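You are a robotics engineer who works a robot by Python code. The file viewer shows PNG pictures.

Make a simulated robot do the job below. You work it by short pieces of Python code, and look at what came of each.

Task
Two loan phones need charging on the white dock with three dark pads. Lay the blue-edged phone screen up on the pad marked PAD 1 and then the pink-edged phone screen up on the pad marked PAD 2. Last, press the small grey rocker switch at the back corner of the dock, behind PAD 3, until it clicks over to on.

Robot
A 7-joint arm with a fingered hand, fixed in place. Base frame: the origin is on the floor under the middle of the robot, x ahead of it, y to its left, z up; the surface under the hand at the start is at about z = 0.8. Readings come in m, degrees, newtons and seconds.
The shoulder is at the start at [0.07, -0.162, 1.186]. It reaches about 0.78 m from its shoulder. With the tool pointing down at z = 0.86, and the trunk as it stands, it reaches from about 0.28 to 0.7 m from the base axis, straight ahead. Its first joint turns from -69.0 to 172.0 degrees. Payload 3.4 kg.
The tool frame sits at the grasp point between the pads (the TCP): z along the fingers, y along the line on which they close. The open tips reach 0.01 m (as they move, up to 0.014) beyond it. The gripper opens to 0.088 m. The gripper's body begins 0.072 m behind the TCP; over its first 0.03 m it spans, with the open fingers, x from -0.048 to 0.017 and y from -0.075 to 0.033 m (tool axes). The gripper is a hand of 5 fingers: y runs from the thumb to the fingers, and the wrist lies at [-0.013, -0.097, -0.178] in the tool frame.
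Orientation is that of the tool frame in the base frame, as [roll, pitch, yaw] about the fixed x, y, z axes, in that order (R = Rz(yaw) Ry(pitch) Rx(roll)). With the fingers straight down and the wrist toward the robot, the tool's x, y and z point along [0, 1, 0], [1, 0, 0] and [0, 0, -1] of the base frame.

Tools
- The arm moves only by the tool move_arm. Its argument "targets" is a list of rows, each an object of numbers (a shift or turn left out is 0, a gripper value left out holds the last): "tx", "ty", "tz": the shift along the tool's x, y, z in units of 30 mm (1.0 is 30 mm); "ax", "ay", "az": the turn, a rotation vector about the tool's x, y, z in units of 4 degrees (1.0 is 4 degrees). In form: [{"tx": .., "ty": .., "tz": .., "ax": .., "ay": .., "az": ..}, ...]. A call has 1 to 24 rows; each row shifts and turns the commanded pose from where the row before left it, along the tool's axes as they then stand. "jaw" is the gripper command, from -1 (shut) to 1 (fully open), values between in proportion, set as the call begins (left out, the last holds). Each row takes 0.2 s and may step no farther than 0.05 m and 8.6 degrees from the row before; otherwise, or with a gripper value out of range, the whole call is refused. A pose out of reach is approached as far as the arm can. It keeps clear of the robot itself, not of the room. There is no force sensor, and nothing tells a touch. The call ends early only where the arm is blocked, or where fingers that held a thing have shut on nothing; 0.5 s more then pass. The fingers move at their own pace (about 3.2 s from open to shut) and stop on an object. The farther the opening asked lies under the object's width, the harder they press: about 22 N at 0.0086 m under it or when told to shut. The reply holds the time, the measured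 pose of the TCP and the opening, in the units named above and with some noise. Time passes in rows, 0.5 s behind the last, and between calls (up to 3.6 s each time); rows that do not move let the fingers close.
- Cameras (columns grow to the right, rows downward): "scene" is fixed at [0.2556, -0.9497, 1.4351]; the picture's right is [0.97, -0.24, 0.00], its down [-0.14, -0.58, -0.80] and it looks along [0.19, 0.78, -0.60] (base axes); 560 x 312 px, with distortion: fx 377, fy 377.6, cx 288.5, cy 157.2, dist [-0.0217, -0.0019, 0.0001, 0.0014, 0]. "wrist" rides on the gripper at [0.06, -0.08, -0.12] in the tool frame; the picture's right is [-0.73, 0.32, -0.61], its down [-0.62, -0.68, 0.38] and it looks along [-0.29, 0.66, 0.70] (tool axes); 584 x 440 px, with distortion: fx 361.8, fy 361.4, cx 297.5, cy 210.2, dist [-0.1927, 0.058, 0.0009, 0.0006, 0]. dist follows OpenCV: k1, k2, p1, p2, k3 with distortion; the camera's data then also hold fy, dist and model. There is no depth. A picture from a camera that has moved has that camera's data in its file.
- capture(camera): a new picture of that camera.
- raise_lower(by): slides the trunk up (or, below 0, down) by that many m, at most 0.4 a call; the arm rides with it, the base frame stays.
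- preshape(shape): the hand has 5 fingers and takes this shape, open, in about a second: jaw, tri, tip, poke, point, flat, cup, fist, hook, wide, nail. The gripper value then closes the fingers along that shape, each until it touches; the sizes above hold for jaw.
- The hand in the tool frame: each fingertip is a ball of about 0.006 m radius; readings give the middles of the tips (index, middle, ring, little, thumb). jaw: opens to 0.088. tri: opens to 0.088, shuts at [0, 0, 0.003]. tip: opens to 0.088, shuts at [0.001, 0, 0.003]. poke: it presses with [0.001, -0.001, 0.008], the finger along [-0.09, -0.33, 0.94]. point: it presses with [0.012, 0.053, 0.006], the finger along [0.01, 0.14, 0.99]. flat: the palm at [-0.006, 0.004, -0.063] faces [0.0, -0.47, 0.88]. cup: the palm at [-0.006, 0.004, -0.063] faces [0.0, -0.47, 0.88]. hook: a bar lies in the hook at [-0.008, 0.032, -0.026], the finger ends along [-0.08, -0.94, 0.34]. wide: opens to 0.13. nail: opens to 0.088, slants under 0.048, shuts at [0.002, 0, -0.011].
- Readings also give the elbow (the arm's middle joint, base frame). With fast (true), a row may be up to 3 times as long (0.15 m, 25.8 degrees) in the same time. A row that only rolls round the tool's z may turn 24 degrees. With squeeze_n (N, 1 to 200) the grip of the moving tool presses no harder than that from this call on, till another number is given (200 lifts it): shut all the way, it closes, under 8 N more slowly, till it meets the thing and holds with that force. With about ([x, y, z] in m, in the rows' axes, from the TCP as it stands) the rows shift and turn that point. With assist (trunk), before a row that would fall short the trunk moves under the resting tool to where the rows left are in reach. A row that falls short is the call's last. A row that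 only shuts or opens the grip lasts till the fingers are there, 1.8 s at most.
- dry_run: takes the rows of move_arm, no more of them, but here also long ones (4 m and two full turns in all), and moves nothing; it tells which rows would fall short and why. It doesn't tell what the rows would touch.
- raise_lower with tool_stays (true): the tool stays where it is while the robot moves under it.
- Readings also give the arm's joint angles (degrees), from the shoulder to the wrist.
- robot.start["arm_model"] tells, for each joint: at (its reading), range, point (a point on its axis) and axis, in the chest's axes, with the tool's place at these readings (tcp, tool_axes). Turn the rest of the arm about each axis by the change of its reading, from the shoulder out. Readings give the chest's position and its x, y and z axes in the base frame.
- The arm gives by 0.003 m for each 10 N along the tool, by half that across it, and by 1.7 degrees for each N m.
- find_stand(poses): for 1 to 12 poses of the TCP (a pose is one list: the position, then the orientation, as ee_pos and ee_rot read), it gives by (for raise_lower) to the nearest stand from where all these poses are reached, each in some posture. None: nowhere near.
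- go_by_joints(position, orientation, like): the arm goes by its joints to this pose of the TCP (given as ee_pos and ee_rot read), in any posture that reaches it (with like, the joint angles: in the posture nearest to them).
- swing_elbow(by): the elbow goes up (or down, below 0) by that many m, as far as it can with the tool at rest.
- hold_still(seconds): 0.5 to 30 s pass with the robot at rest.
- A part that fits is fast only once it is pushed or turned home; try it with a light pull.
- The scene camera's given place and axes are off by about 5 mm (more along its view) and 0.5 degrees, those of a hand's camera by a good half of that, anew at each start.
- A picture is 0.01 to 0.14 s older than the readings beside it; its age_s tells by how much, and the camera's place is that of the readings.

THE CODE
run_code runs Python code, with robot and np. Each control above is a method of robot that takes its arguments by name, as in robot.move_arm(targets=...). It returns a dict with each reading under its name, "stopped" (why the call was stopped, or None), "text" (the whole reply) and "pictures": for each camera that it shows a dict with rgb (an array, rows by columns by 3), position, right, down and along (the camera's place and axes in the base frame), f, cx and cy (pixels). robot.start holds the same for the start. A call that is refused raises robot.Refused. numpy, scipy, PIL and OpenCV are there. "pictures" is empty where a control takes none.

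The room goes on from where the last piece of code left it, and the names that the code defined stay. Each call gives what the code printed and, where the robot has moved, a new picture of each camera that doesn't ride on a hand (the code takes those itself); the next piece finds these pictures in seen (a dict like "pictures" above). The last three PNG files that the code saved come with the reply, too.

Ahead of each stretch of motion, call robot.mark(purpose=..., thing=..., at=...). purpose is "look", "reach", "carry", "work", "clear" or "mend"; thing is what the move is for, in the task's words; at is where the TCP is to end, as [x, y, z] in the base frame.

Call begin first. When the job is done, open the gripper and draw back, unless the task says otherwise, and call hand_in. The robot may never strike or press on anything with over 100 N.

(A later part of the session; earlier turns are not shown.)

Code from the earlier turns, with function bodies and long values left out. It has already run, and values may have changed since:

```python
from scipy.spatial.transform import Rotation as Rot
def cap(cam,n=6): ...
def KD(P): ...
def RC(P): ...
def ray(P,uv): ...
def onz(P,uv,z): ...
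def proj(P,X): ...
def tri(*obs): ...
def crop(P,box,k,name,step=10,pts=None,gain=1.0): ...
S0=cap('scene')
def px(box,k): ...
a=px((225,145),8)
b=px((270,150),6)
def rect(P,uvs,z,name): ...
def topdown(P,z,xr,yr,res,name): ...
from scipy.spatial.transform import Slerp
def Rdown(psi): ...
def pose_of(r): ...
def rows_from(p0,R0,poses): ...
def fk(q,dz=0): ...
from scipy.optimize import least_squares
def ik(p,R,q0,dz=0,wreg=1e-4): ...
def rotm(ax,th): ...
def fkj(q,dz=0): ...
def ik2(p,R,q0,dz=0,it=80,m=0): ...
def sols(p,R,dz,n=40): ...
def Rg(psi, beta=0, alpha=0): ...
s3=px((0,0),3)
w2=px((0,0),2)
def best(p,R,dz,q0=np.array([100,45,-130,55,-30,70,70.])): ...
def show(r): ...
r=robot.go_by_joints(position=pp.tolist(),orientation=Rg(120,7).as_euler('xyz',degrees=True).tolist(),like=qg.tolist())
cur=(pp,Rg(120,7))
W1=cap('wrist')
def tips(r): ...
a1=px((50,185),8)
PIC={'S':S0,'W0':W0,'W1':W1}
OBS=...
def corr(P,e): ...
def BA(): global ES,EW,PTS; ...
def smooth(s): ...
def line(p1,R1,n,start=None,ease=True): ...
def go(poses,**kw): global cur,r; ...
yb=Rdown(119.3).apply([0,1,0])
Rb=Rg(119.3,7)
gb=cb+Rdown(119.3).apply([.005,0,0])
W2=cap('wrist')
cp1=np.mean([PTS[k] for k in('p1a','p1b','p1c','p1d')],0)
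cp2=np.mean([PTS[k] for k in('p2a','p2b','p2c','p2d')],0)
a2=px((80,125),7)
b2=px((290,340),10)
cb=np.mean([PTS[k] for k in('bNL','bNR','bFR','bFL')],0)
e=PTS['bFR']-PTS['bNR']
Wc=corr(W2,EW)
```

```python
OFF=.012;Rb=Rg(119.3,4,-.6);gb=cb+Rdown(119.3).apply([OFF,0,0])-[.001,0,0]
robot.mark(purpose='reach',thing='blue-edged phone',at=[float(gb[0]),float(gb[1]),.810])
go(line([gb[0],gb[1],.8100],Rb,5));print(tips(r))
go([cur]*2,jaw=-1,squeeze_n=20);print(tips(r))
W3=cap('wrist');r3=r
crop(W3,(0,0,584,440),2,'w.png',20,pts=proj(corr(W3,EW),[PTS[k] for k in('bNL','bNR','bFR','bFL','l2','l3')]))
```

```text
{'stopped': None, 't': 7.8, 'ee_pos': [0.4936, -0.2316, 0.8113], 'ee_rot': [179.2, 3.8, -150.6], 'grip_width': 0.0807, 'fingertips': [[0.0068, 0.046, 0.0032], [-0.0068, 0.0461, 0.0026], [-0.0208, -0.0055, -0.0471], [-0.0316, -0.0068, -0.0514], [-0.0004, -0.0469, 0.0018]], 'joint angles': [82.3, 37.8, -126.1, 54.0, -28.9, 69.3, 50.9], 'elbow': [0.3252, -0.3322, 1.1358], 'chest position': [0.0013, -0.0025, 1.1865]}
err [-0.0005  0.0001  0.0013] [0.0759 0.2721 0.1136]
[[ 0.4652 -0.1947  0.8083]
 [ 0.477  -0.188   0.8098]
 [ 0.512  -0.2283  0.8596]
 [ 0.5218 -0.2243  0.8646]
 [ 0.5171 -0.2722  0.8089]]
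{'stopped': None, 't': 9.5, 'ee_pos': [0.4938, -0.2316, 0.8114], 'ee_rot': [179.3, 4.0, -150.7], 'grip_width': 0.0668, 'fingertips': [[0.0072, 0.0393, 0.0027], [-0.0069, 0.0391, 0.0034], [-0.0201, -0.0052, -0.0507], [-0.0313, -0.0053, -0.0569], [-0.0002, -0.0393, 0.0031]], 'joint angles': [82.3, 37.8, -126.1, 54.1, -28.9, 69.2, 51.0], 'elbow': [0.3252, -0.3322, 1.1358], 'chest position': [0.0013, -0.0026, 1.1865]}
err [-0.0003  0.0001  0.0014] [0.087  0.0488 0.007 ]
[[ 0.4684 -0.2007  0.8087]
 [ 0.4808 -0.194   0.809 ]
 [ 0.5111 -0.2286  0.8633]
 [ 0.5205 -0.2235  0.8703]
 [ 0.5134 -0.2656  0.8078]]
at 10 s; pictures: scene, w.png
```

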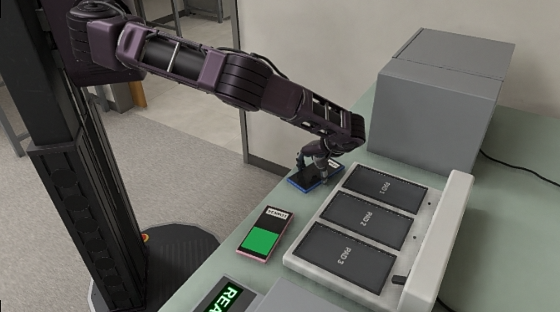

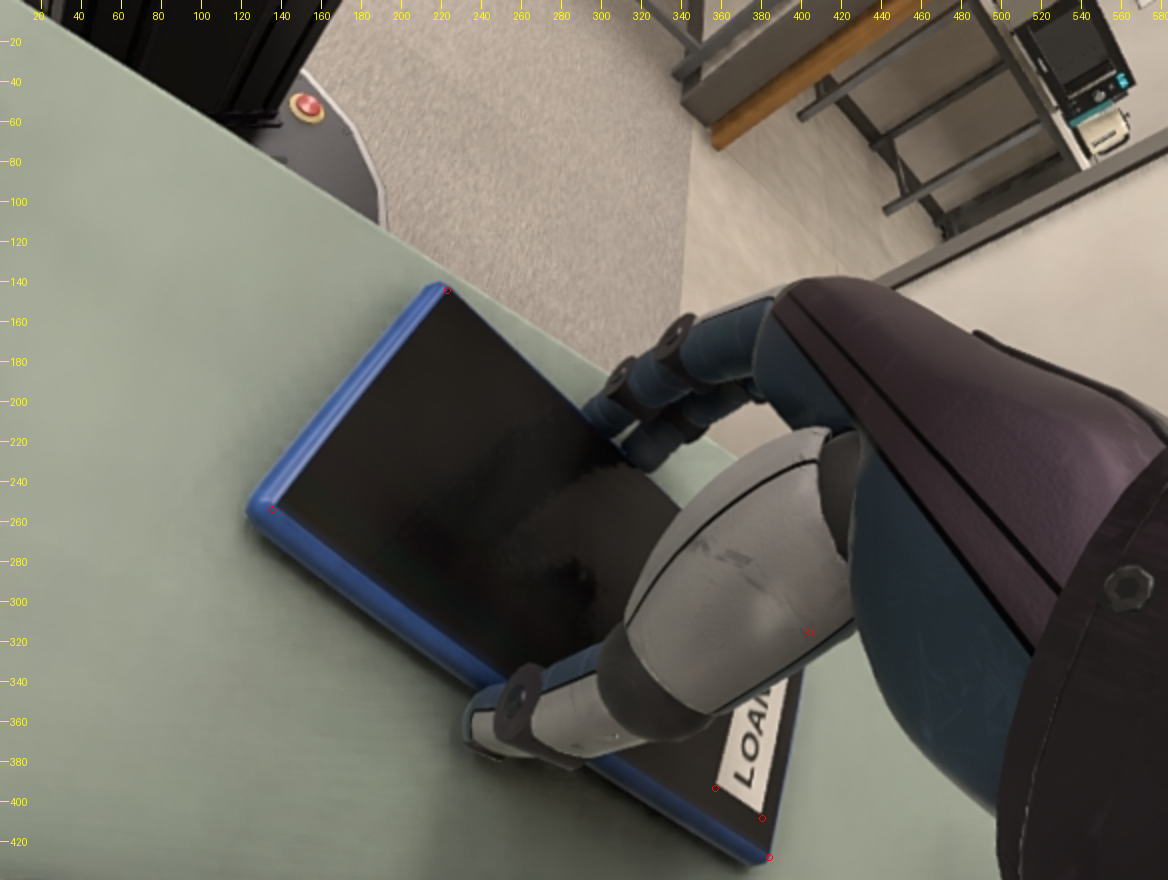

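```python
cp1=np.mean([PTS[k] for k in('p1a','p1b','p1c','p1d')],0);cp2=np.mean([PTS[k] for k in('p2a','p2b','p2c','p2d')],0)
t1=cp1+Rdown(45.1).apply([OFF,0,0])
pg,Rgb=pose_of(r3);inhand=Rgb.inv().apply(np.array([PTS[k] for k in('bNL','bNR','bFR','bFL','l2','l3')])-pg)
robot.mark(purpose='carry',thing='blue-edged phone',at=[float(t1[0]),float(t1[1]),.841])
go(line(cur[0]+[0,0,.022],Rb,5))
W4=cap('wrist');p,R=pose_of(r)
crop(W4,(0,0,584,440),2,'w.png',20,pts=proj(corr(W4,EW),p+R.apply(inhand)))
```

```text
{'stopped': None, 't': 10.8, 'ee_pos': [0.4947, -0.2312, 0.8325], 'ee_rot': [179.3, 3.9, -150.7], 'grip_width': 0.0669, 'fingertips': [[0.0072, 0.0393, 0.0027], [-0.0069, 0.0391, 0.0034], [-0.021, -0.0052, -0.054], [-0.0311, -0.0059, -0.0584], [-0.0002, -0.0393, 0.0031]], 'joint angles': [85.7, 39.5, -126.5, 58.1, -29.8, 69.3, 53.5], 'elbow': [0.3201, -0.3405, 1.1476], 'chest position': [0.0014, -0.0027, 1.1865]}
err [0.0006 0.0005 0.0005] [0.0381 0.136  0.0069]
at 11 s; pictures: scene, w.png
```

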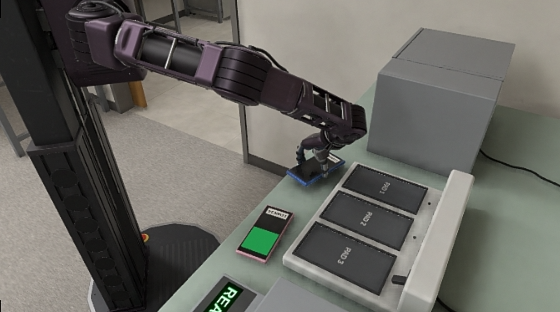

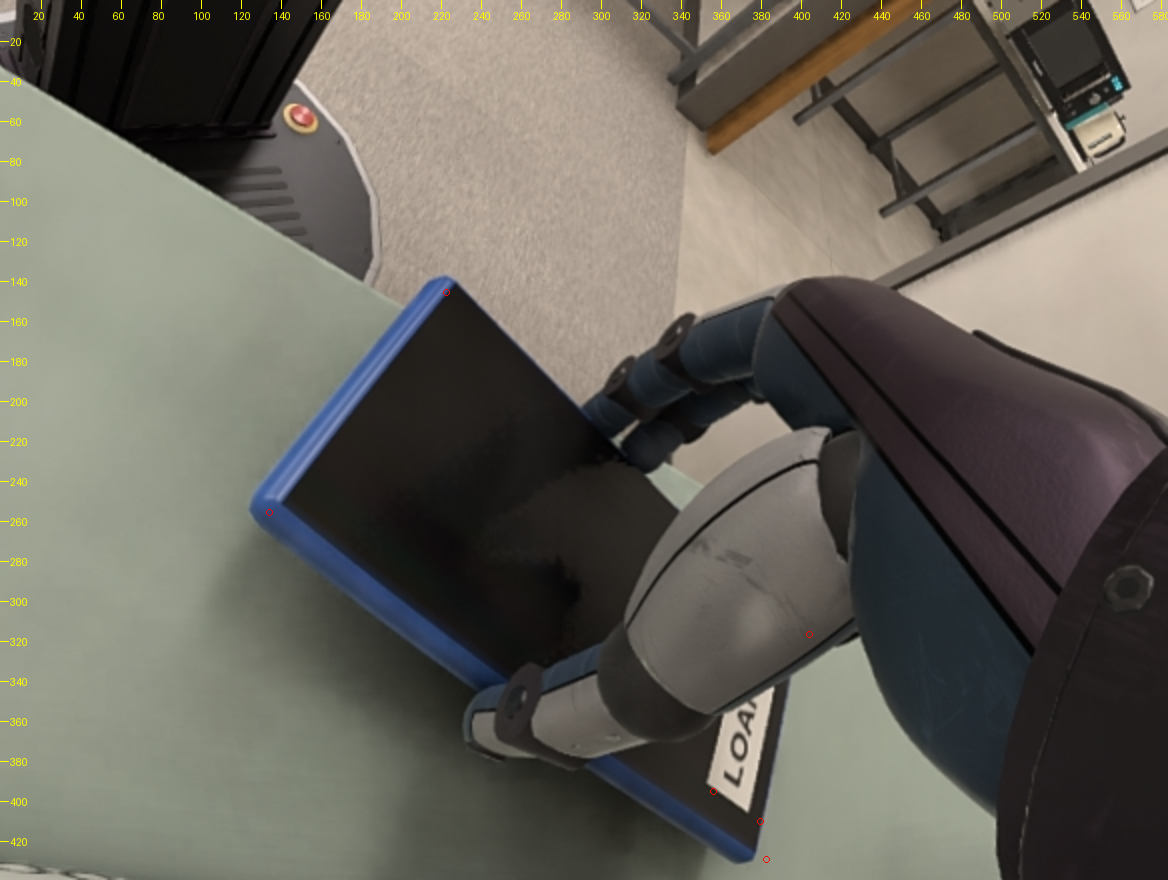

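```python
def pnp(P,model,uvs,p0=None):
    # model: points in base frame at original place; returns rigid transform about centroid
    cm=model[:4].mean(0) if p0 is None else p0
    def f(x): return (proj(P,Rot.from_rotvec(x[3:]).apply(model-cm)+x[:3])[[i for i,u in enumerate(uvs) if u is not None]]-np.array([u for u in uvs if u is not None])).ravel()
    return f
Mb=np.array([PTS[k] for k in('bNL','bNR','bFR','bFL','l2','l3')])
res=least_squares(pnp(corr(W4,EW),Mb,[w2(456,284),w2(282,503),w2(754,851),None,w2(748,813),w2(706,785)]),np.r_[cb,0,0,0]);print(res.x[:3],Rdown(119.3).inv().apply(np.degrees(res.x[3:])),res.cost)
def arc(p1,psi0,psi1,zmid,n,b0=4,b1=4,al0=-.6,al1=-.6,up=.35,dn=.25,lag=.12,lead=0.0):
    p0=cur[0];out=[]
    for i in range(1,n+1):
        s=i/n;h=smooth(np.clip((s-lag)/(1-lag-lead),0,1))
        z=p0[2]+(zmid-p0[2])*smooth(min(1,s/up))+(p1[2]-zmid)*smooth(max(0,(s-1+dn)/dn))
        xy=p0[:2]+(np.array(p1[:2])-p0[:2])*h
        out.append((np.r_[xy,z],Rg(psi0+(psi1-psi0)*h,b0+(b1-b0)*h,al0+(al1-al0)*h)))
    return out
path=arc([t1[0],t1[1],.858],119.3,45.1,.868,20,b1=6,up=.28)
d=robot.dry_run(targets=rows_from(*cur,path));print(d['text'])
if 'every row' in d['text']:
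    go(path)
    W5=cap('wrist');S5=cap('scene');p,R=pose_of(r);r5=r
    crop(W5,(0,0,584,440),2,'w.png',20,pts=proj(corr(W5,EW),np.r_[p+R.apply(inhand),[PTS[k] for k in('p1a','p1b','p1c','p1d','p2a','p2d')]]))
    crop(S5,(270,110,490,272),6,'b.png')
```

```text
[ 0.5058 -0.2237  0.8305] [ 0.3161  3.1192 -0.2091] 0.2816840790627038
every row is in reach
fingertips at the last pose, as now bent (base frame): [[0.651, -0.305, 0.855], [0.661, -0.314, 0.856], [0.635, -0.352, 0.914], [0.641, -0.358, 0.92], [0.601, -0.365, 0.855]]
{'stopped': None, 't': 15.3, 'ee_pos': [0.6301, -0.3386, 0.8579], 'ee_rot': [179.4, 6.2, 135.3], 'grip_width': 0.0664, 'fingertips': [[0.0072, 0.0393, 0.0027], [-0.0069, 0.0391, 0.0034], [-0.0209, -0.0031, -0.0549], [-0.0308, -0.004, -0.0591], [0.0002, -0.04, 0.0025]], 'joint angles': [82.8, 39.4, -124.2, 35.8, -19.5, 43.0, 98.4], 'elbow': [0.3165, -0.3373, 1.1388], 'chest position': [0.0021, -0.0032, 1.1866]}
err [ 0.0024 -0.0013 -0.0001] [-0.1409 -0.1419  0.2   ]
at 15 s; pictures: scene, w.png, b.png
```

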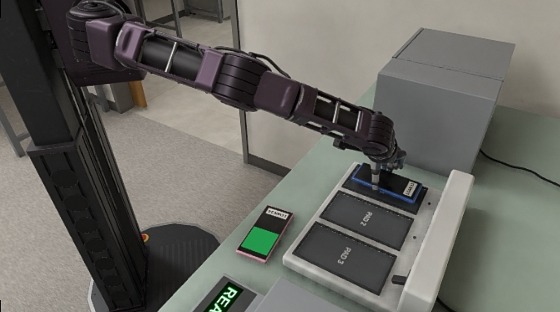

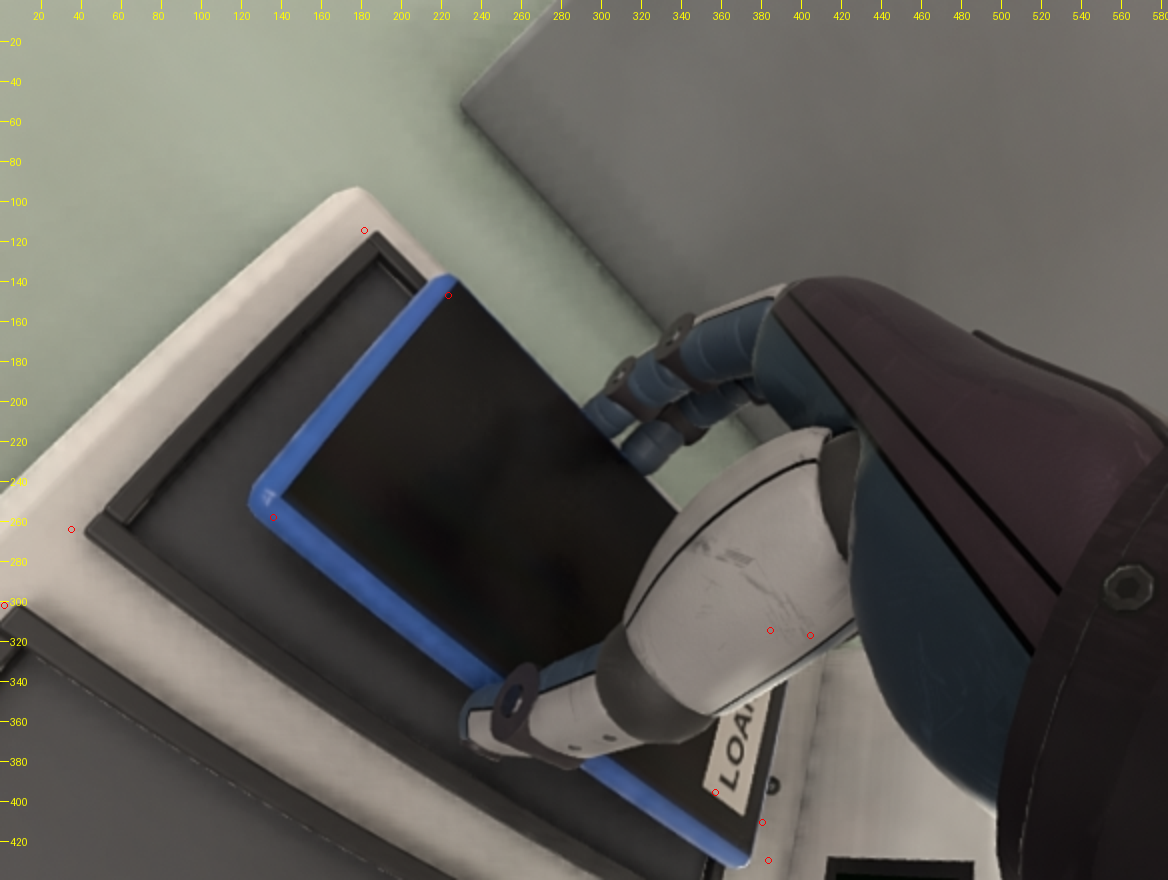

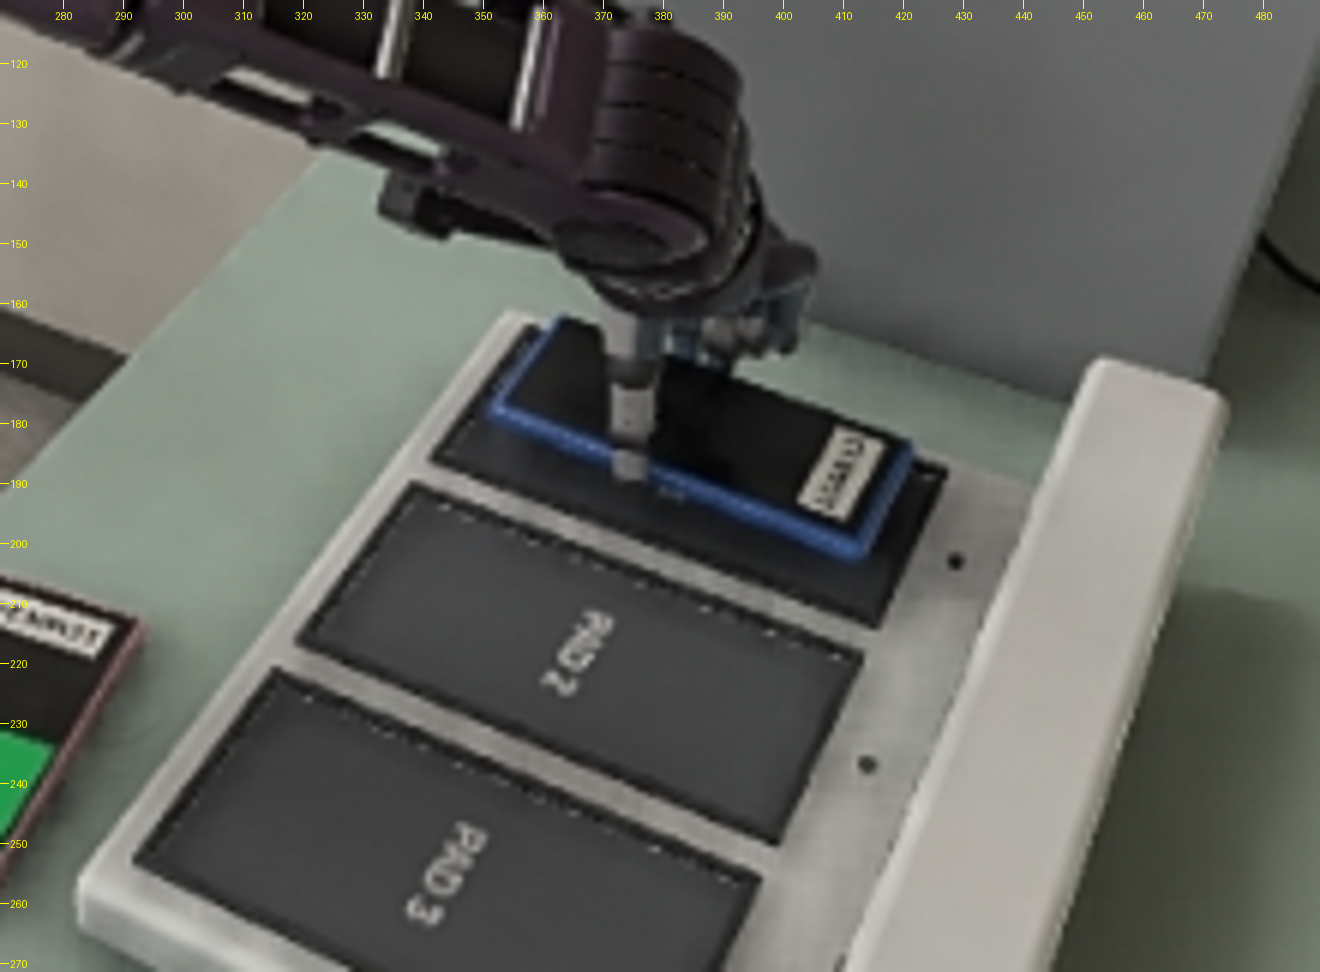

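```python
crop(W5,(0,220,160,350),7,'a.png',gain=1.7)
crop(W5,(150,85,250,165),10,'b.png',gain=1.7)
crop(W5,(320,350,420,440),10,'c.png',gain=1.7)
```

```text
at 15 s; pictures: a.png, b.png, c.png
```

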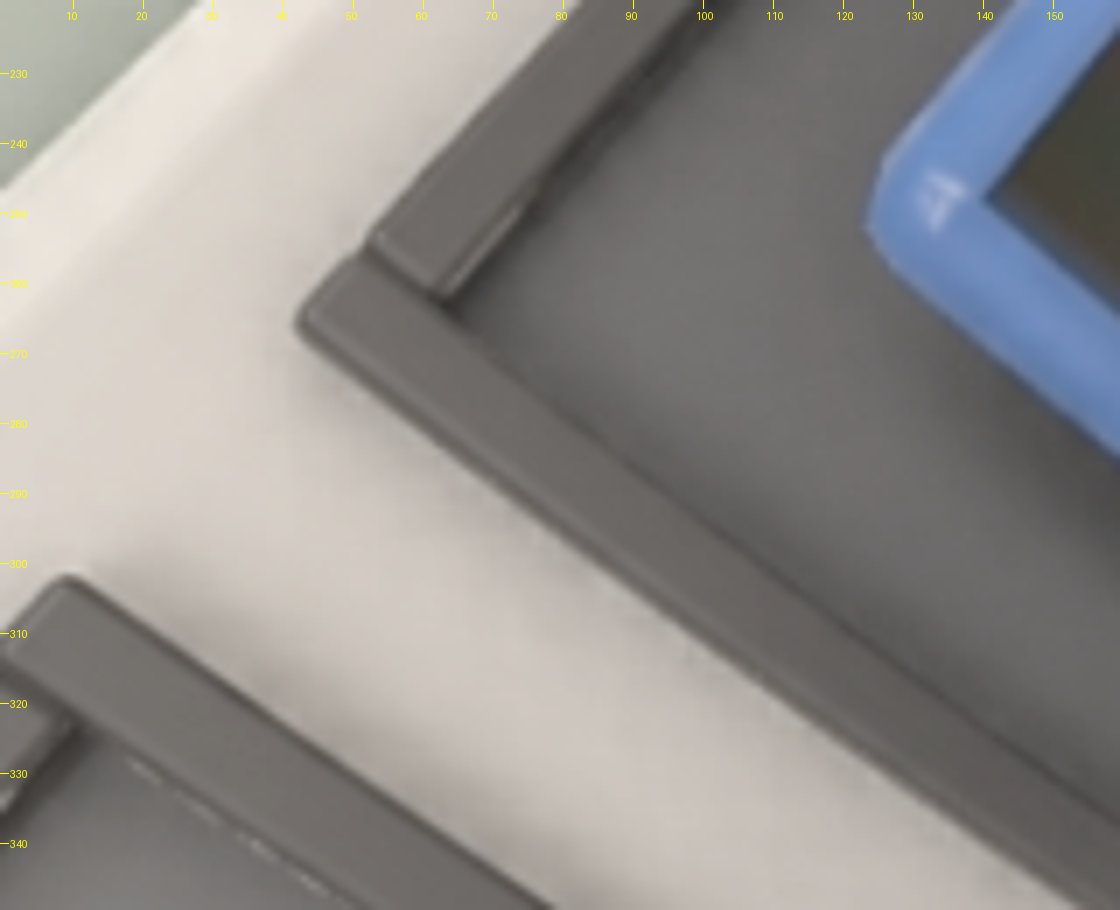

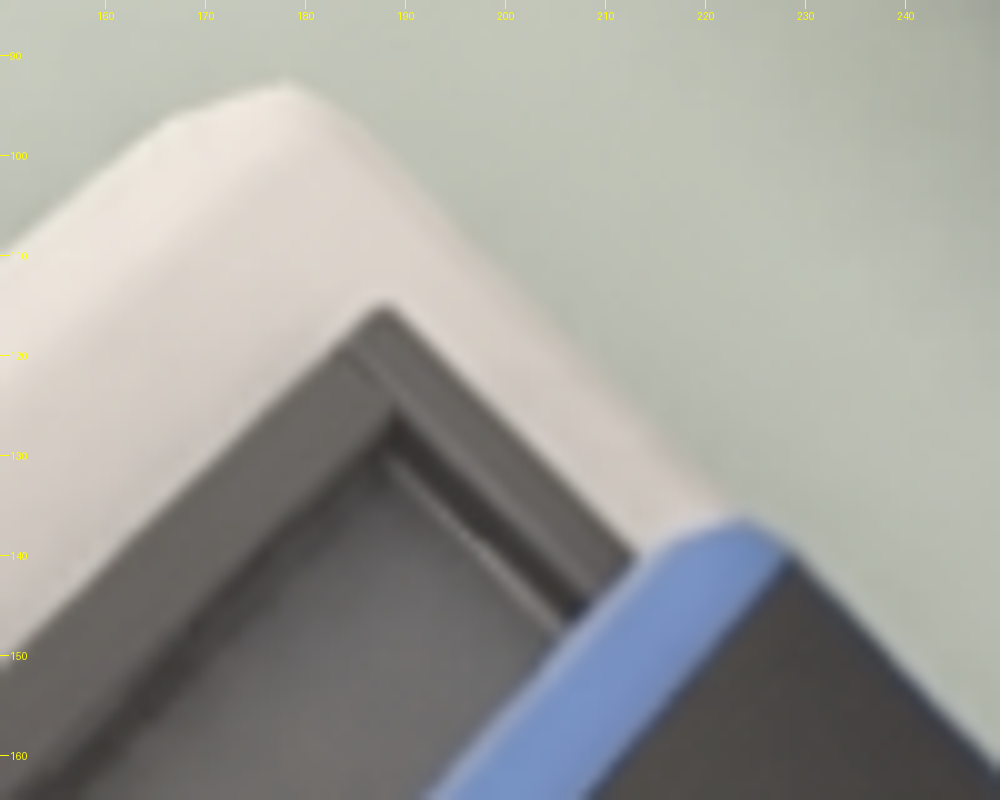

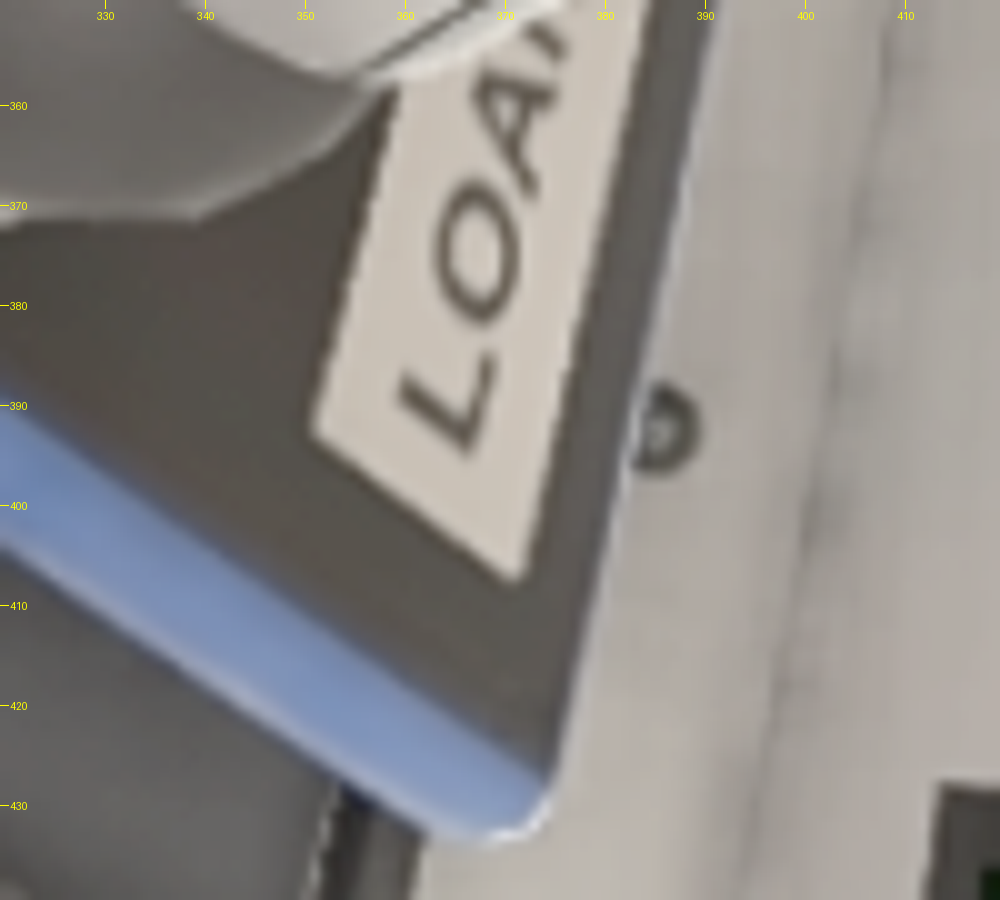

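```python
a5=px((0,220),7);b5=px((150,85),10);c5=px((320,350),10);PIC['W5']=W5
for n,uv in[('p1a',b5(386,298)),('p1b',a5(292,322)),('p2a',a5(66,571))]:OBS[n][1].append(('W5',uv,1.0))
OBS['led1']=('led',[('S',b(956,321),.4),('W5',c5(660,428),.6)]);OBS['led2']=('led',OBS['led2'][1])
BA()
Wc=corr(W5,EW)
Mb=np.array([PTS[k] for k in('bNL','bNR','bFR','bFL','l2','l3')])
res=least_squares(pnp(Wc,Mb,[b5(795,553),a5(984,200),c5(547,783),None,c5(520,586),c5(308,433)]),np.r_[cp1+[0,0,.025],0,0,-1.29]);Rp=Rot.from_rotvec(res.x[3:]);print('phone',res.x[:3],'normal in tool-ish',Rdown(45.1).inv().apply(Rp.apply([0,0,1])),'long',Rp.apply(Rdown(119.3).apply([1,0,0])),res.cost)
cp1=np.mean([PTS[k] for k in('p1a','p1b','p1c','p1d')],0);cp2=np.mean([PTS[k] for k in('p2a','p2b','p2c','p2d')],0);print(cp1,cp2)
for u,v in[('p1a','p1b'),('p1b','p1c'),('p1a','p2b'),('p2a','p2d'),('led1','led2')]:
    e=PTS[v]-PTS[u];print(u,v,np.linalg.norm(e).round(4),np.degrees(np.arctan2(e[1],e[0])).round(1))
zt=PTS['p1a'][2];X=onz(Wc,b5(400,408),zt);print([ (h,proj(Wc,X-[0,0,h])[0]) for h in(.002,.003,.004)],b5(378,450))
```

```text
chi2 33.132476011988295 dof 66 ES [ 0.0004  0.0008  0.0086 -0.0044  0.0007  0.0008] EW [-0.0003 -0.0011 -0.0044 -0.0011 -0.0009 -0.0061]
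bNL [ 0.4286 -0.2332  0.8111] [0.0007 0.0008 0.0012]
bNR [ 0.4603 -0.2899  0.811 ] [0.0006 0.0006 0.0012]
bFR [ 0.5833 -0.2203  0.811 ] [0.0006 0.0007 0.0012]
bFL [ 0.551  -0.1633  0.811 ] [0.0008 0.001  0.0012]
l1 [ 0.5494 -0.1717  0.8111] [0.0008 0.0009 0.0012]
l2 [ 0.5747 -0.2166  0.8111] [0.0006 0.0007 0.0012]
l3 [ 0.5583 -0.2261  0.8111] [0.0005 0.0007 0.0012]
l4 [ 0.5331 -0.1817  0.811 ] [0.0005 0.0008 0.0012]
p1a [ 0.6082 -0.2472  0.8333] [0.0008 0.0009 0.0014]
p1b [ 0.538  -0.3181  0.8333] [0.0006 0.0007 0.0014]
p1c [ 0.6662 -0.4456  0.8333] [0.0013 0.0014 0.0014]
p1d [ 0.7357 -0.3747  0.8333] [0.0022 0.0023 0.0014]
p2b [ 0.4571 -0.4014  0.8333] [0.0015 0.0021 0.0014]
p2a [ 0.5272 -0.3289  0.8333] [0.0006 0.0007 0.0014]
p2d [ 0.6549 -0.4557  0.8333] [0.0013 0.0014 0.0014]
p2c [ 0.5838 -0.5281  0.8333] [0.0012 0.0014 0.0014]
led2 [ 0.6303 -0.5024  0.833 ] [0.0011 0.0012 0.0015]
led1 [ 0.712  -0.4204  0.833 ] [0.0014 0.0009 0.0015]
phone [ 0.638  -0.3471  0.8574] normal in tool-ish [-0.0236  0.0021 -0.9997] long [-0.7025  0.7113  0.0236] 0.3205998329551872
[ 0.637  -0.3464  0.8333] [ 0.5557 -0.4285  0.8333]
p1a p1b 0.0997 -134.7
p1b p1c 0.1808 -44.9
p1a p2b 0.2158 -134.4
p2a p2d 0.1799 -44.8
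led1 led2 0.1157 -134.9
[(0.002, array([187.6022, 127.1859])), (0.003, array([186.6648, 128.1189])), (0.004, array([185.735 , 129.0454]))] (187.3, 129.5)
at 15 s; pictures: none, as the robot has not moved
```

```python
go(line([t1[0],t1[1],.8400],Rg(45.1,7,-.6),6));print(tips(r))
W6=cap('wrist');S6=cap('scene');r6=r
crop(W6,(0,0,584,440),2,'w.png',20,gain=1.4,pts=proj(corr(W6,EW),[PTS[k] for k in('p1a','p1b','p1c','p1d','p2a','p2d')]))
crop(S6,(320,130,450,232),9,'b.png',gain=1.3)
```

```text
{'stopped': None, 't': 16.7, 'ee_pos': [0.6289, -0.3367, 0.8415], 'ee_rot': [179.4, 6.8, 135.3], 'grip_width': 0.0662, 'fingertips': [[0.0072, 0.0393, 0.0027], [-0.0069, 0.0391, 0.0034], [-0.0209, -0.0031, -0.0549], [-0.0308, -0.004, -0.0591], [-0.0003, -0.0403, 0.0026]], 'joint angles': [80.1, 38.4, -122.7, 34.0, -18.8, 41.8, 96.4], 'elbow': [0.3165, -0.3361, 1.1283], 'chest position': [0.0004, -0.002, 1.1869]}
err [0.0012 0.0006 0.0015] [0.1409 0.1419 0.2   ]
[[ 0.6517 -0.3039  0.8384]
 [ 0.6615 -0.314   0.8393]
 [ 0.6364 -0.3493  0.8985]
 [ 0.6424 -0.3566  0.9038]
 [ 0.601  -0.3658  0.8385]]
at 17 s; pictures: scene, w.png, b.png
```

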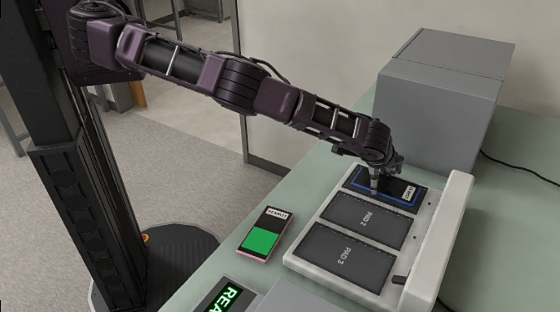

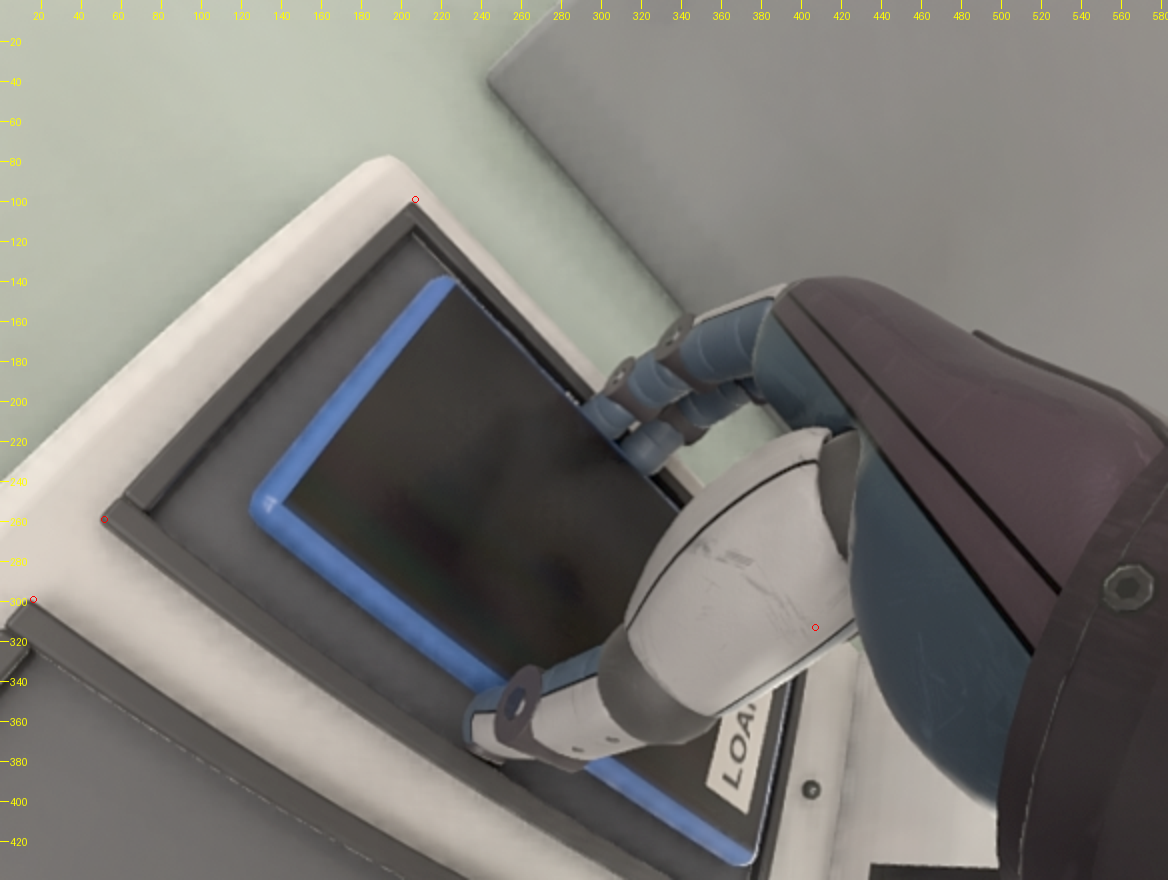

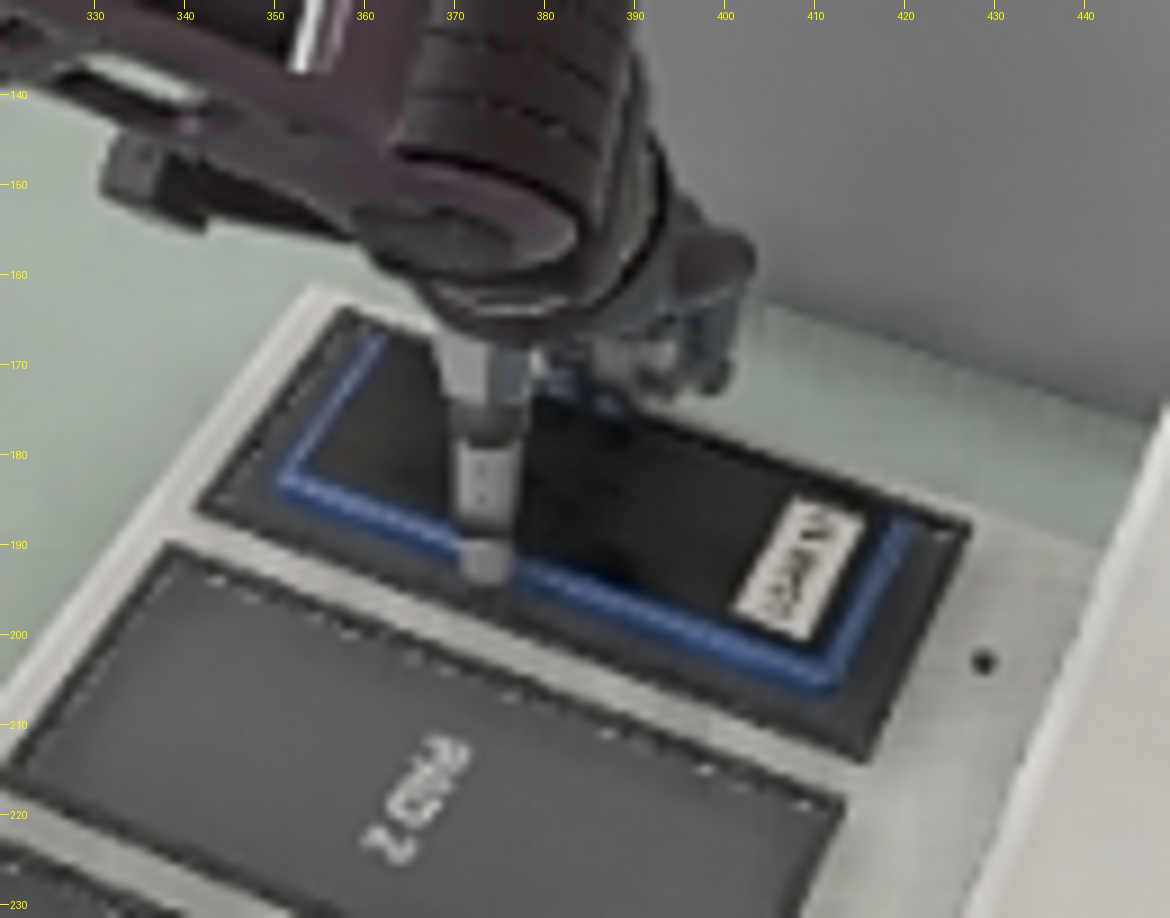

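```python
Sc=corr(S0,ES)
Pk=rect(Sc,[a(339,482),a(543,543),a(321,918),a(99,836)],.811,'pink screen')
ck=Pk.mean(0)
for dz in(0,.02,.04,.06):
    o=[]
    for nm,p,psi,be in[('pink',[*ck[:2],.811],142.7,4),('pink.83',[*ck[:2],.83],142.7,4),('pink.87',[*ck[:2],.87],135,4),('pad2',[*cp2[:2],.84],45.2,4),('pad2',[*cp2[:2],.84],45.2,6)]:
        q=best(np.array(p)+Rdown(psi).apply([.007,0,0]),Rg(psi,be,-.6),dz);o.append((nm,None if q is None else (q[0],int(q[1][3]))))
    print(dz,o)
for z in(.9,.95,1.0,1.05):print('other box',z,onz(Sc,s3(840,830),z),onz(Sc,s3(675,822),z),onz(Sc,s3(1045,935),z))
```

```text
pink screen c [ 0.3416 -0.392   0.811 ] len [0.0641 0.1422 0.0638 0.141 ] ang [ -36.2916 -127.2304  142.5786   52.8779]
 [[0.3586, -0.3166], [0.4102, -0.3546], [0.3242, -0.4679], [0.2735, -0.4291]]
0 [('pink', (4, 71)), ('pink.83', (4, 74)), ('pink.87', (0, 79)), ('pad2', (20, 40)), ('pad2', (20, 44))]
0.02 [('pink', (6, 68)), ('pink.83', (4, 71)), ('pink.87', (2, 77)), ('pad2', (20, 34)), ('pad2', (20, 39))]
0.04 [('pink', (6, 64)), ('pink.83', (6, 68)), ('pink.87', (4, 74)), ('pad2', (20, 26)), ('pad2', (20, 33))]
0.06 [('pink', (9, 59)), ('pink.83', (6, 64)), ('pink.87', (6, 71)), ('pad2', None), ('pad2', (20, 22))]
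other box 0.9 [ 0.3319 -0.5755  0.9   ] [ 0.2445 -0.5491  0.9   ] [ 0.4188 -0.6608  0.9   ]
other box 0.95 [ 0.3249 -0.6103  0.95  ] [ 0.2457 -0.5864  0.95  ] [ 0.4036 -0.6875  0.95  ]
other box 1.0 [ 0.3179 -0.6451  1.    ] [ 0.2469 -0.6236  1.    ] [ 0.3884 -0.7142  1.    ]
other box 1.05 [ 0.3109 -0.6799  1.05  ] [ 0.2482 -0.6609  1.05  ] [ 0.3731 -0.741   1.05  ]
at 17 s; pictures: none, as the robot has not moved
```

```python
robot.mark(purpose='clear',thing='blue-edged phone',at=[float(t1[0]),float(t1[1]),.88])
go([cur],jaw=.69)
r=robot.raise_lower(by=.04);show(r)
cur=(cur[0]+[0,0,.04],cur[1])
OFFK=.007;gk=ck+Rdown(142.8).apply([OFFK,0,0])
path=arc([gk[0],gk[1],.842],45.1,142.8,.882,22,b0=7,b1=3,lag=0,dn=.35,lead=.08)
print(robot.dry_run(targets=rows_from(*cur,path))['text'])
W7=cap('wrist');S7=cap('scene');r7=r
crop(W7,(0,0,584,440),2,'w.png',20,gain=1.4,pts=proj(corr(W7,EW),[PTS[k] for k in('p1a','p1b','p1c','p1d','p2a','p2d','led1')]))
crop(S7,(320,130,450,232),9,'b.png',gain=1.3)
```

```text
{'stopped': None, 't': 17.8, 'ee_pos': [0.6271, -0.3357, 0.8411], 'ee_rot': [179.4, 6.9, 135.3], 'grip_width': 0.0746, 'fingertips': [[0.0072, 0.04, 0.0041], [-0.0069, 0.0408, 0.0029], [-0.0209, -0.0031, -0.0549], [-0.0308, -0.004, -0.0591], [-0.0004, -0.0415, 0.0042]], 'joint angles': [80.1, 38.3, -122.7, 33.8, -18.8, 41.9, 96.4], 'elbow': [0.3203, -0.3314, 1.1253], 'chest position': [-0.0003, -0.0023, 1.1868]}
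err [-0.0006  0.0016  0.0011] [0.0705 0.071  0.2   ]
{'stopped': None, 't': 18.9, 'ee_pos': [0.6297, -0.3359, 0.8806], 'ee_rot': [179.4, 6.8, 135.3], 'grip_width': 0.0756, 'fingertips': [[0.0072, 0.0427, 0.0032], [-0.0077, 0.0429, 0.0033], [-0.0213, -0.0061, -0.0482], [-0.031, -0.0057, -0.055], [-0.0009, -0.0447, 0.0028]], 'joint angles': [80.7, 38.1, -124.5, 34.3, -17.0, 41.5, 96.0], 'elbow': [0.3216, -0.334, 1.1668], 'chest position': [0.0009, -0.0027, 1.2253]}
every row is in reach
fingertips at the last pose, as now bent (base frame): [[0.3, -0.376, 0.84], [0.308, -0.364, 0.84], [0.355, -0.385, 0.892], [0.361, -0.378, 0.899], [0.374, -0.422, 0.839]]
at 19 s; pictures: scene, w.png, b.png
```

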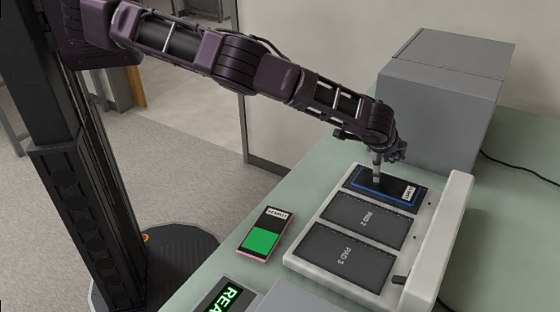

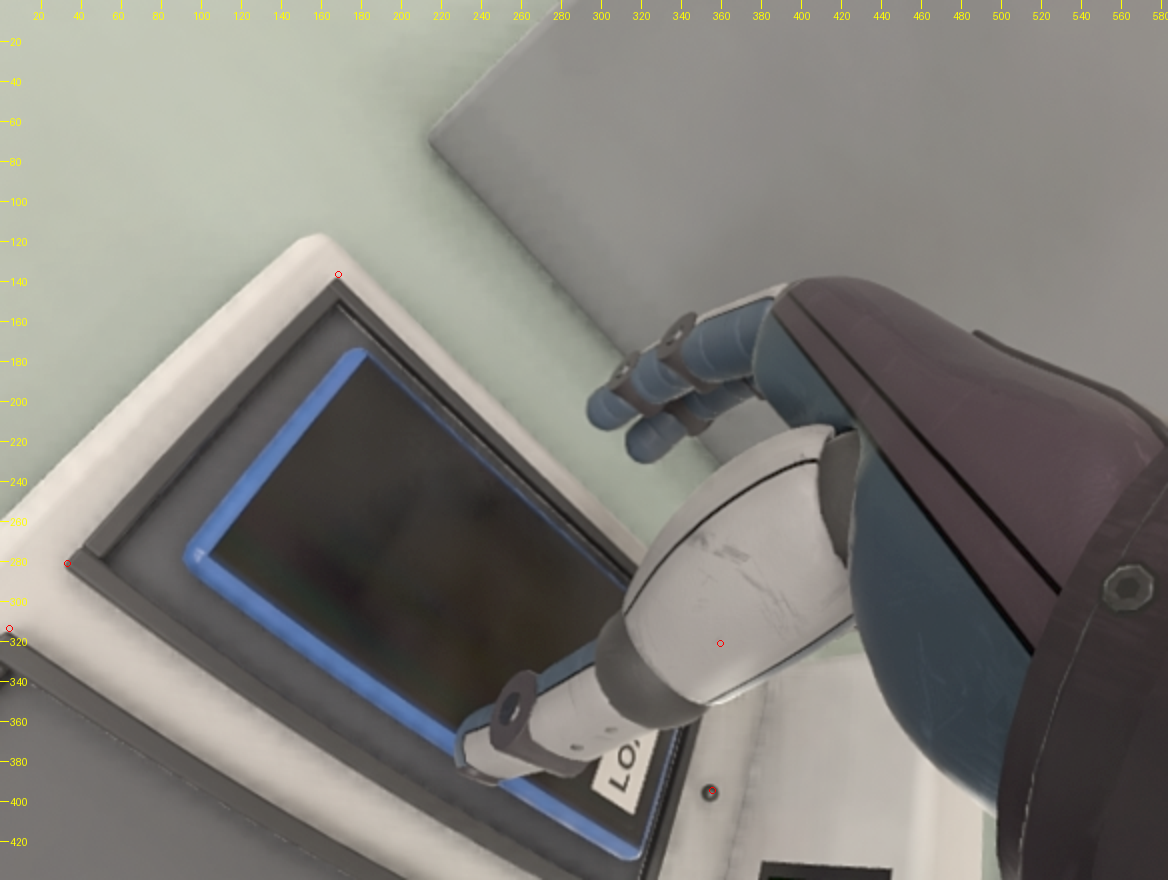

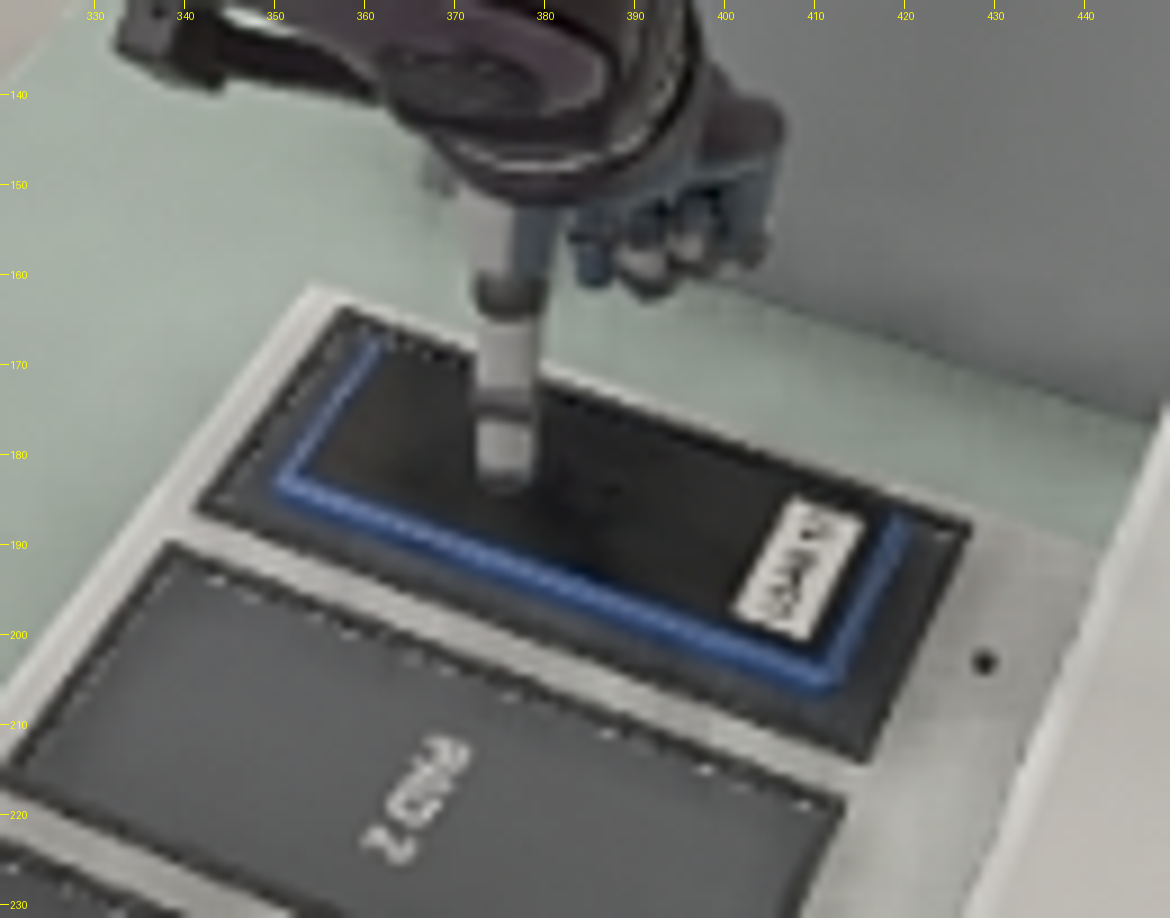

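```python
robot.mark(purpose='reach',thing='pink-edged phone',at=[float(gk[0]),float(gk[1]),.811])
path=arc([gk[0],gk[1],.834],45.1,142.8,.882,20,b0=7,b1=3,lag=0,dn=.35,lead=.08)
go(path,jaw=.84)
W8=cap('wrist');S8=cap('scene');r8=r
crop(W8,(0,0,584,440),2,'w.png',20,gain=1.2,pts=proj(corr(W8,EW),Pk))
```

```text
{'stopped': None, 't': 23.4, 'ee_pos': [0.337, -0.3963, 0.8338], 'ee_rot': [179.5, 2.8, -127.3], 'grip_width': 0.0788, 'fingertips': [[0.0074, 0.0458, 0.0025], [-0.0076, 0.0457, 0.003], [-0.0212, -0.0061, -0.0457], [-0.0298, -0.0064, -0.0523], [-0.0005, -0.0472, 0.0024]], 'joint angles': [82.7, 63.6, -129.2, 70.3, -49.9, 76.9, 25.5], 'elbow': [0.2214, -0.4261, 1.1866], 'chest position': [0.0003, -0.0045, 1.2262]}
err [-0.0004  0.0013 -0.0002] [-0.2197  0.0416 -0.1051]
at 23 s; pictures: scene, w.png
```

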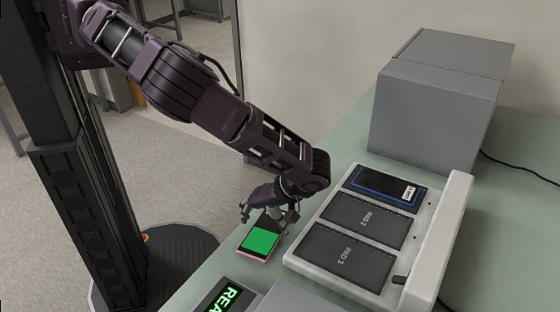

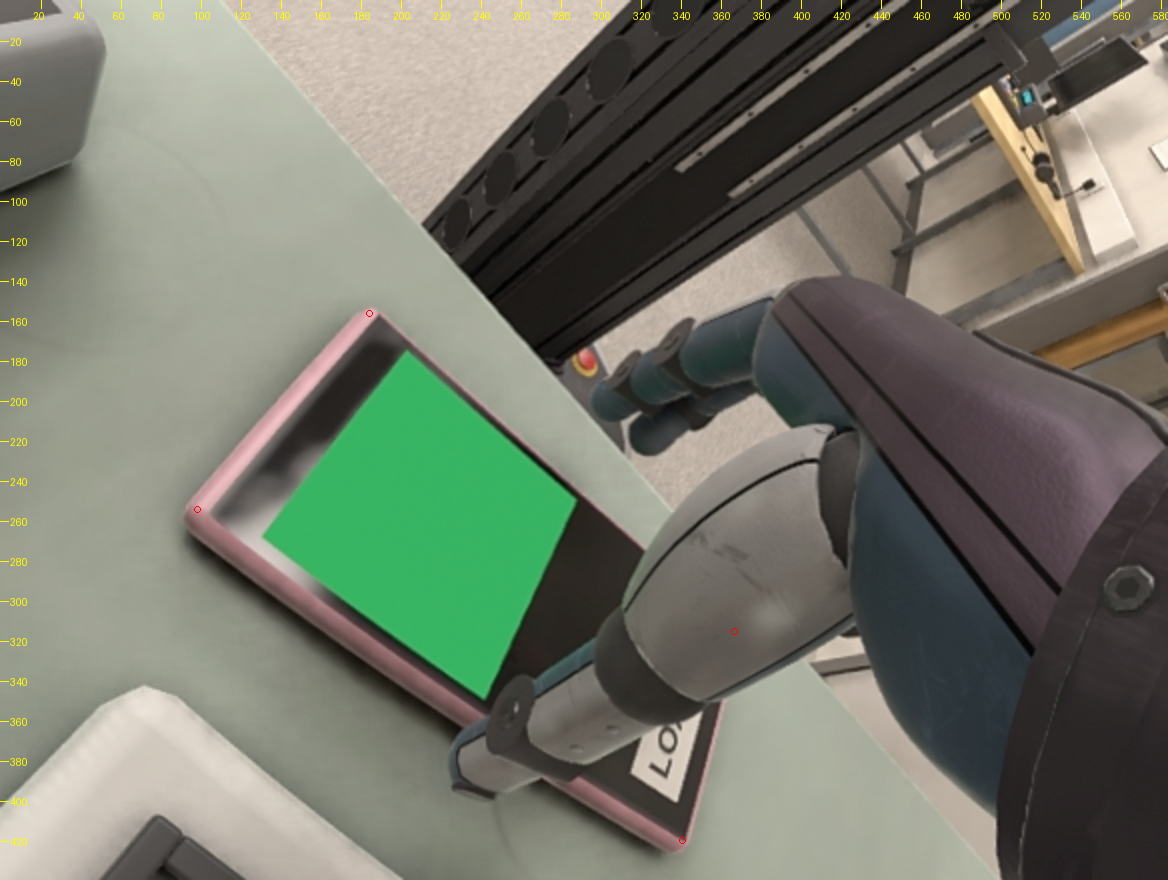

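```python
PIC['W8']=W8
for n,u,v in[('gNL',(407,350),(126,806)),('gFL',(578,499),(236,650)),('gFR',(485,699),(434,714)),('gNR',(262,537),(332,886)),('k2',(677,803),(515,550)),('k3',(630,769),(486,599))]:
    OBS[n]=('pk',[('W8',w2(*u),.8),('S',a(*v),.6)])
OBS['p3b']=('pad',[('W8',w2(158,813),1.),('S',b(132,622),.6)])
BA()
Wc=corr(W8,EW);zk=PTS['gNL'][2]
Q=np.array([onz(Wc,w2(*u),zk) for u in[(376,316),(210,513),(683,837)]]);print(Q)
for e in(Q[1]-Q[0],Q[2]-Q[1],PTS['gFR']-PTS['gNR'],PTS['gFL']-PTS['gNL']):print(np.linalg.norm(e),np.degrees(np.arctan2(e[1],e[0])))
ck=(Q[0]+Q[2])/2;print(ck)
```

```text
chi2 39.576737601493164 dof 80 ES [-0.001  -0.0015  0.0093 -0.0065  0.002   0.0037] EW [-0.0008 -0.0011 -0.0045 -0.0017  0.0001 -0.0042]
bNL [ 0.4282 -0.2329  0.8106] [0.0007 0.0008 0.0012]
bNR [ 0.46   -0.2899  0.8105] [0.0006 0.0006 0.0012]
bFR [ 0.5834 -0.2204  0.8105] [0.0006 0.0007 0.0012]
bFL [ 0.5511 -0.1631  0.8105] [0.0008 0.0009 0.0012]
l1 [ 0.5495 -0.1715  0.8105] [0.0008 0.0009 0.0012]
l2 [ 0.5748 -0.2165  0.8106] [0.0006 0.0007 0.0012]
l3 [ 0.5583 -0.2261  0.8106] [0.0005 0.0007 0.0012]
l4 [ 0.5332 -0.1815  0.8105] [0.0005 0.0007 0.0012]
p1a [ 0.608  -0.2471  0.8331] [0.0008 0.0009 0.0013]
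p1b [ 0.5377 -0.3178  0.833 ] [0.0006 0.0007 0.0013]
p1c [ 0.6655 -0.4456  0.833 ] [0.0012 0.0013 0.0013]
p1d [ 0.735 -0.375  0.833] [0.0021 0.0022 0.0013]
p2b [ 0.4566 -0.4004  0.833 ] [0.0015 0.0019 0.0013]
p2a [ 0.5268 -0.3287  0.833 ] [0.0006 0.0006 0.0013]
p2d [ 0.6542 -0.4557  0.8331] [0.0012 0.0013 0.0013]
p2c [ 0.583  -0.5277  0.833 ] [0.0012 0.0013 0.0013]
led2 [ 0.6295 -0.5022  0.8328] [0.001  0.0011 0.0014]
led1 [ 0.7113 -0.4205  0.8328] [0.0013 0.0008 0.0014]
gNL [ 0.281  -0.4189  0.8095] [0.0012 0.0013 0.0022]
gFL [ 0.3175 -0.3707  0.8095] [0.0009 0.0019 0.0022]
gFR [ 0.3655 -0.4077  0.8095] [0.0007 0.0015 0.0022]
gNR [ 0.3288 -0.4555  0.8094] [0.0008 0.001  0.0022]
k2 [ 0.4011 -0.3535  0.8094] [0.0009 0.0021 0.0022]
k3 [ 0.3889 -0.3682  0.8094] [0.0008 0.0019 0.0022]
p3b [ 0.3751 -0.48    0.833 ] [0.0007 0.0007 0.0013]
[[ 0.2729 -0.4268  0.8095]
 [ 0.3242 -0.4655  0.8095]
 [ 0.4099 -0.3533  0.8095]]
0.0642300792748972 -37.03661480279001
0.14115998013128706 52.613202112106876
0.060295498900168984 52.44699328873767
0.06050591296854912 52.886426185257136
[ 0.3414 -0.39    0.8095]
at 23 s; pictures: none, as the robot has not moved
```

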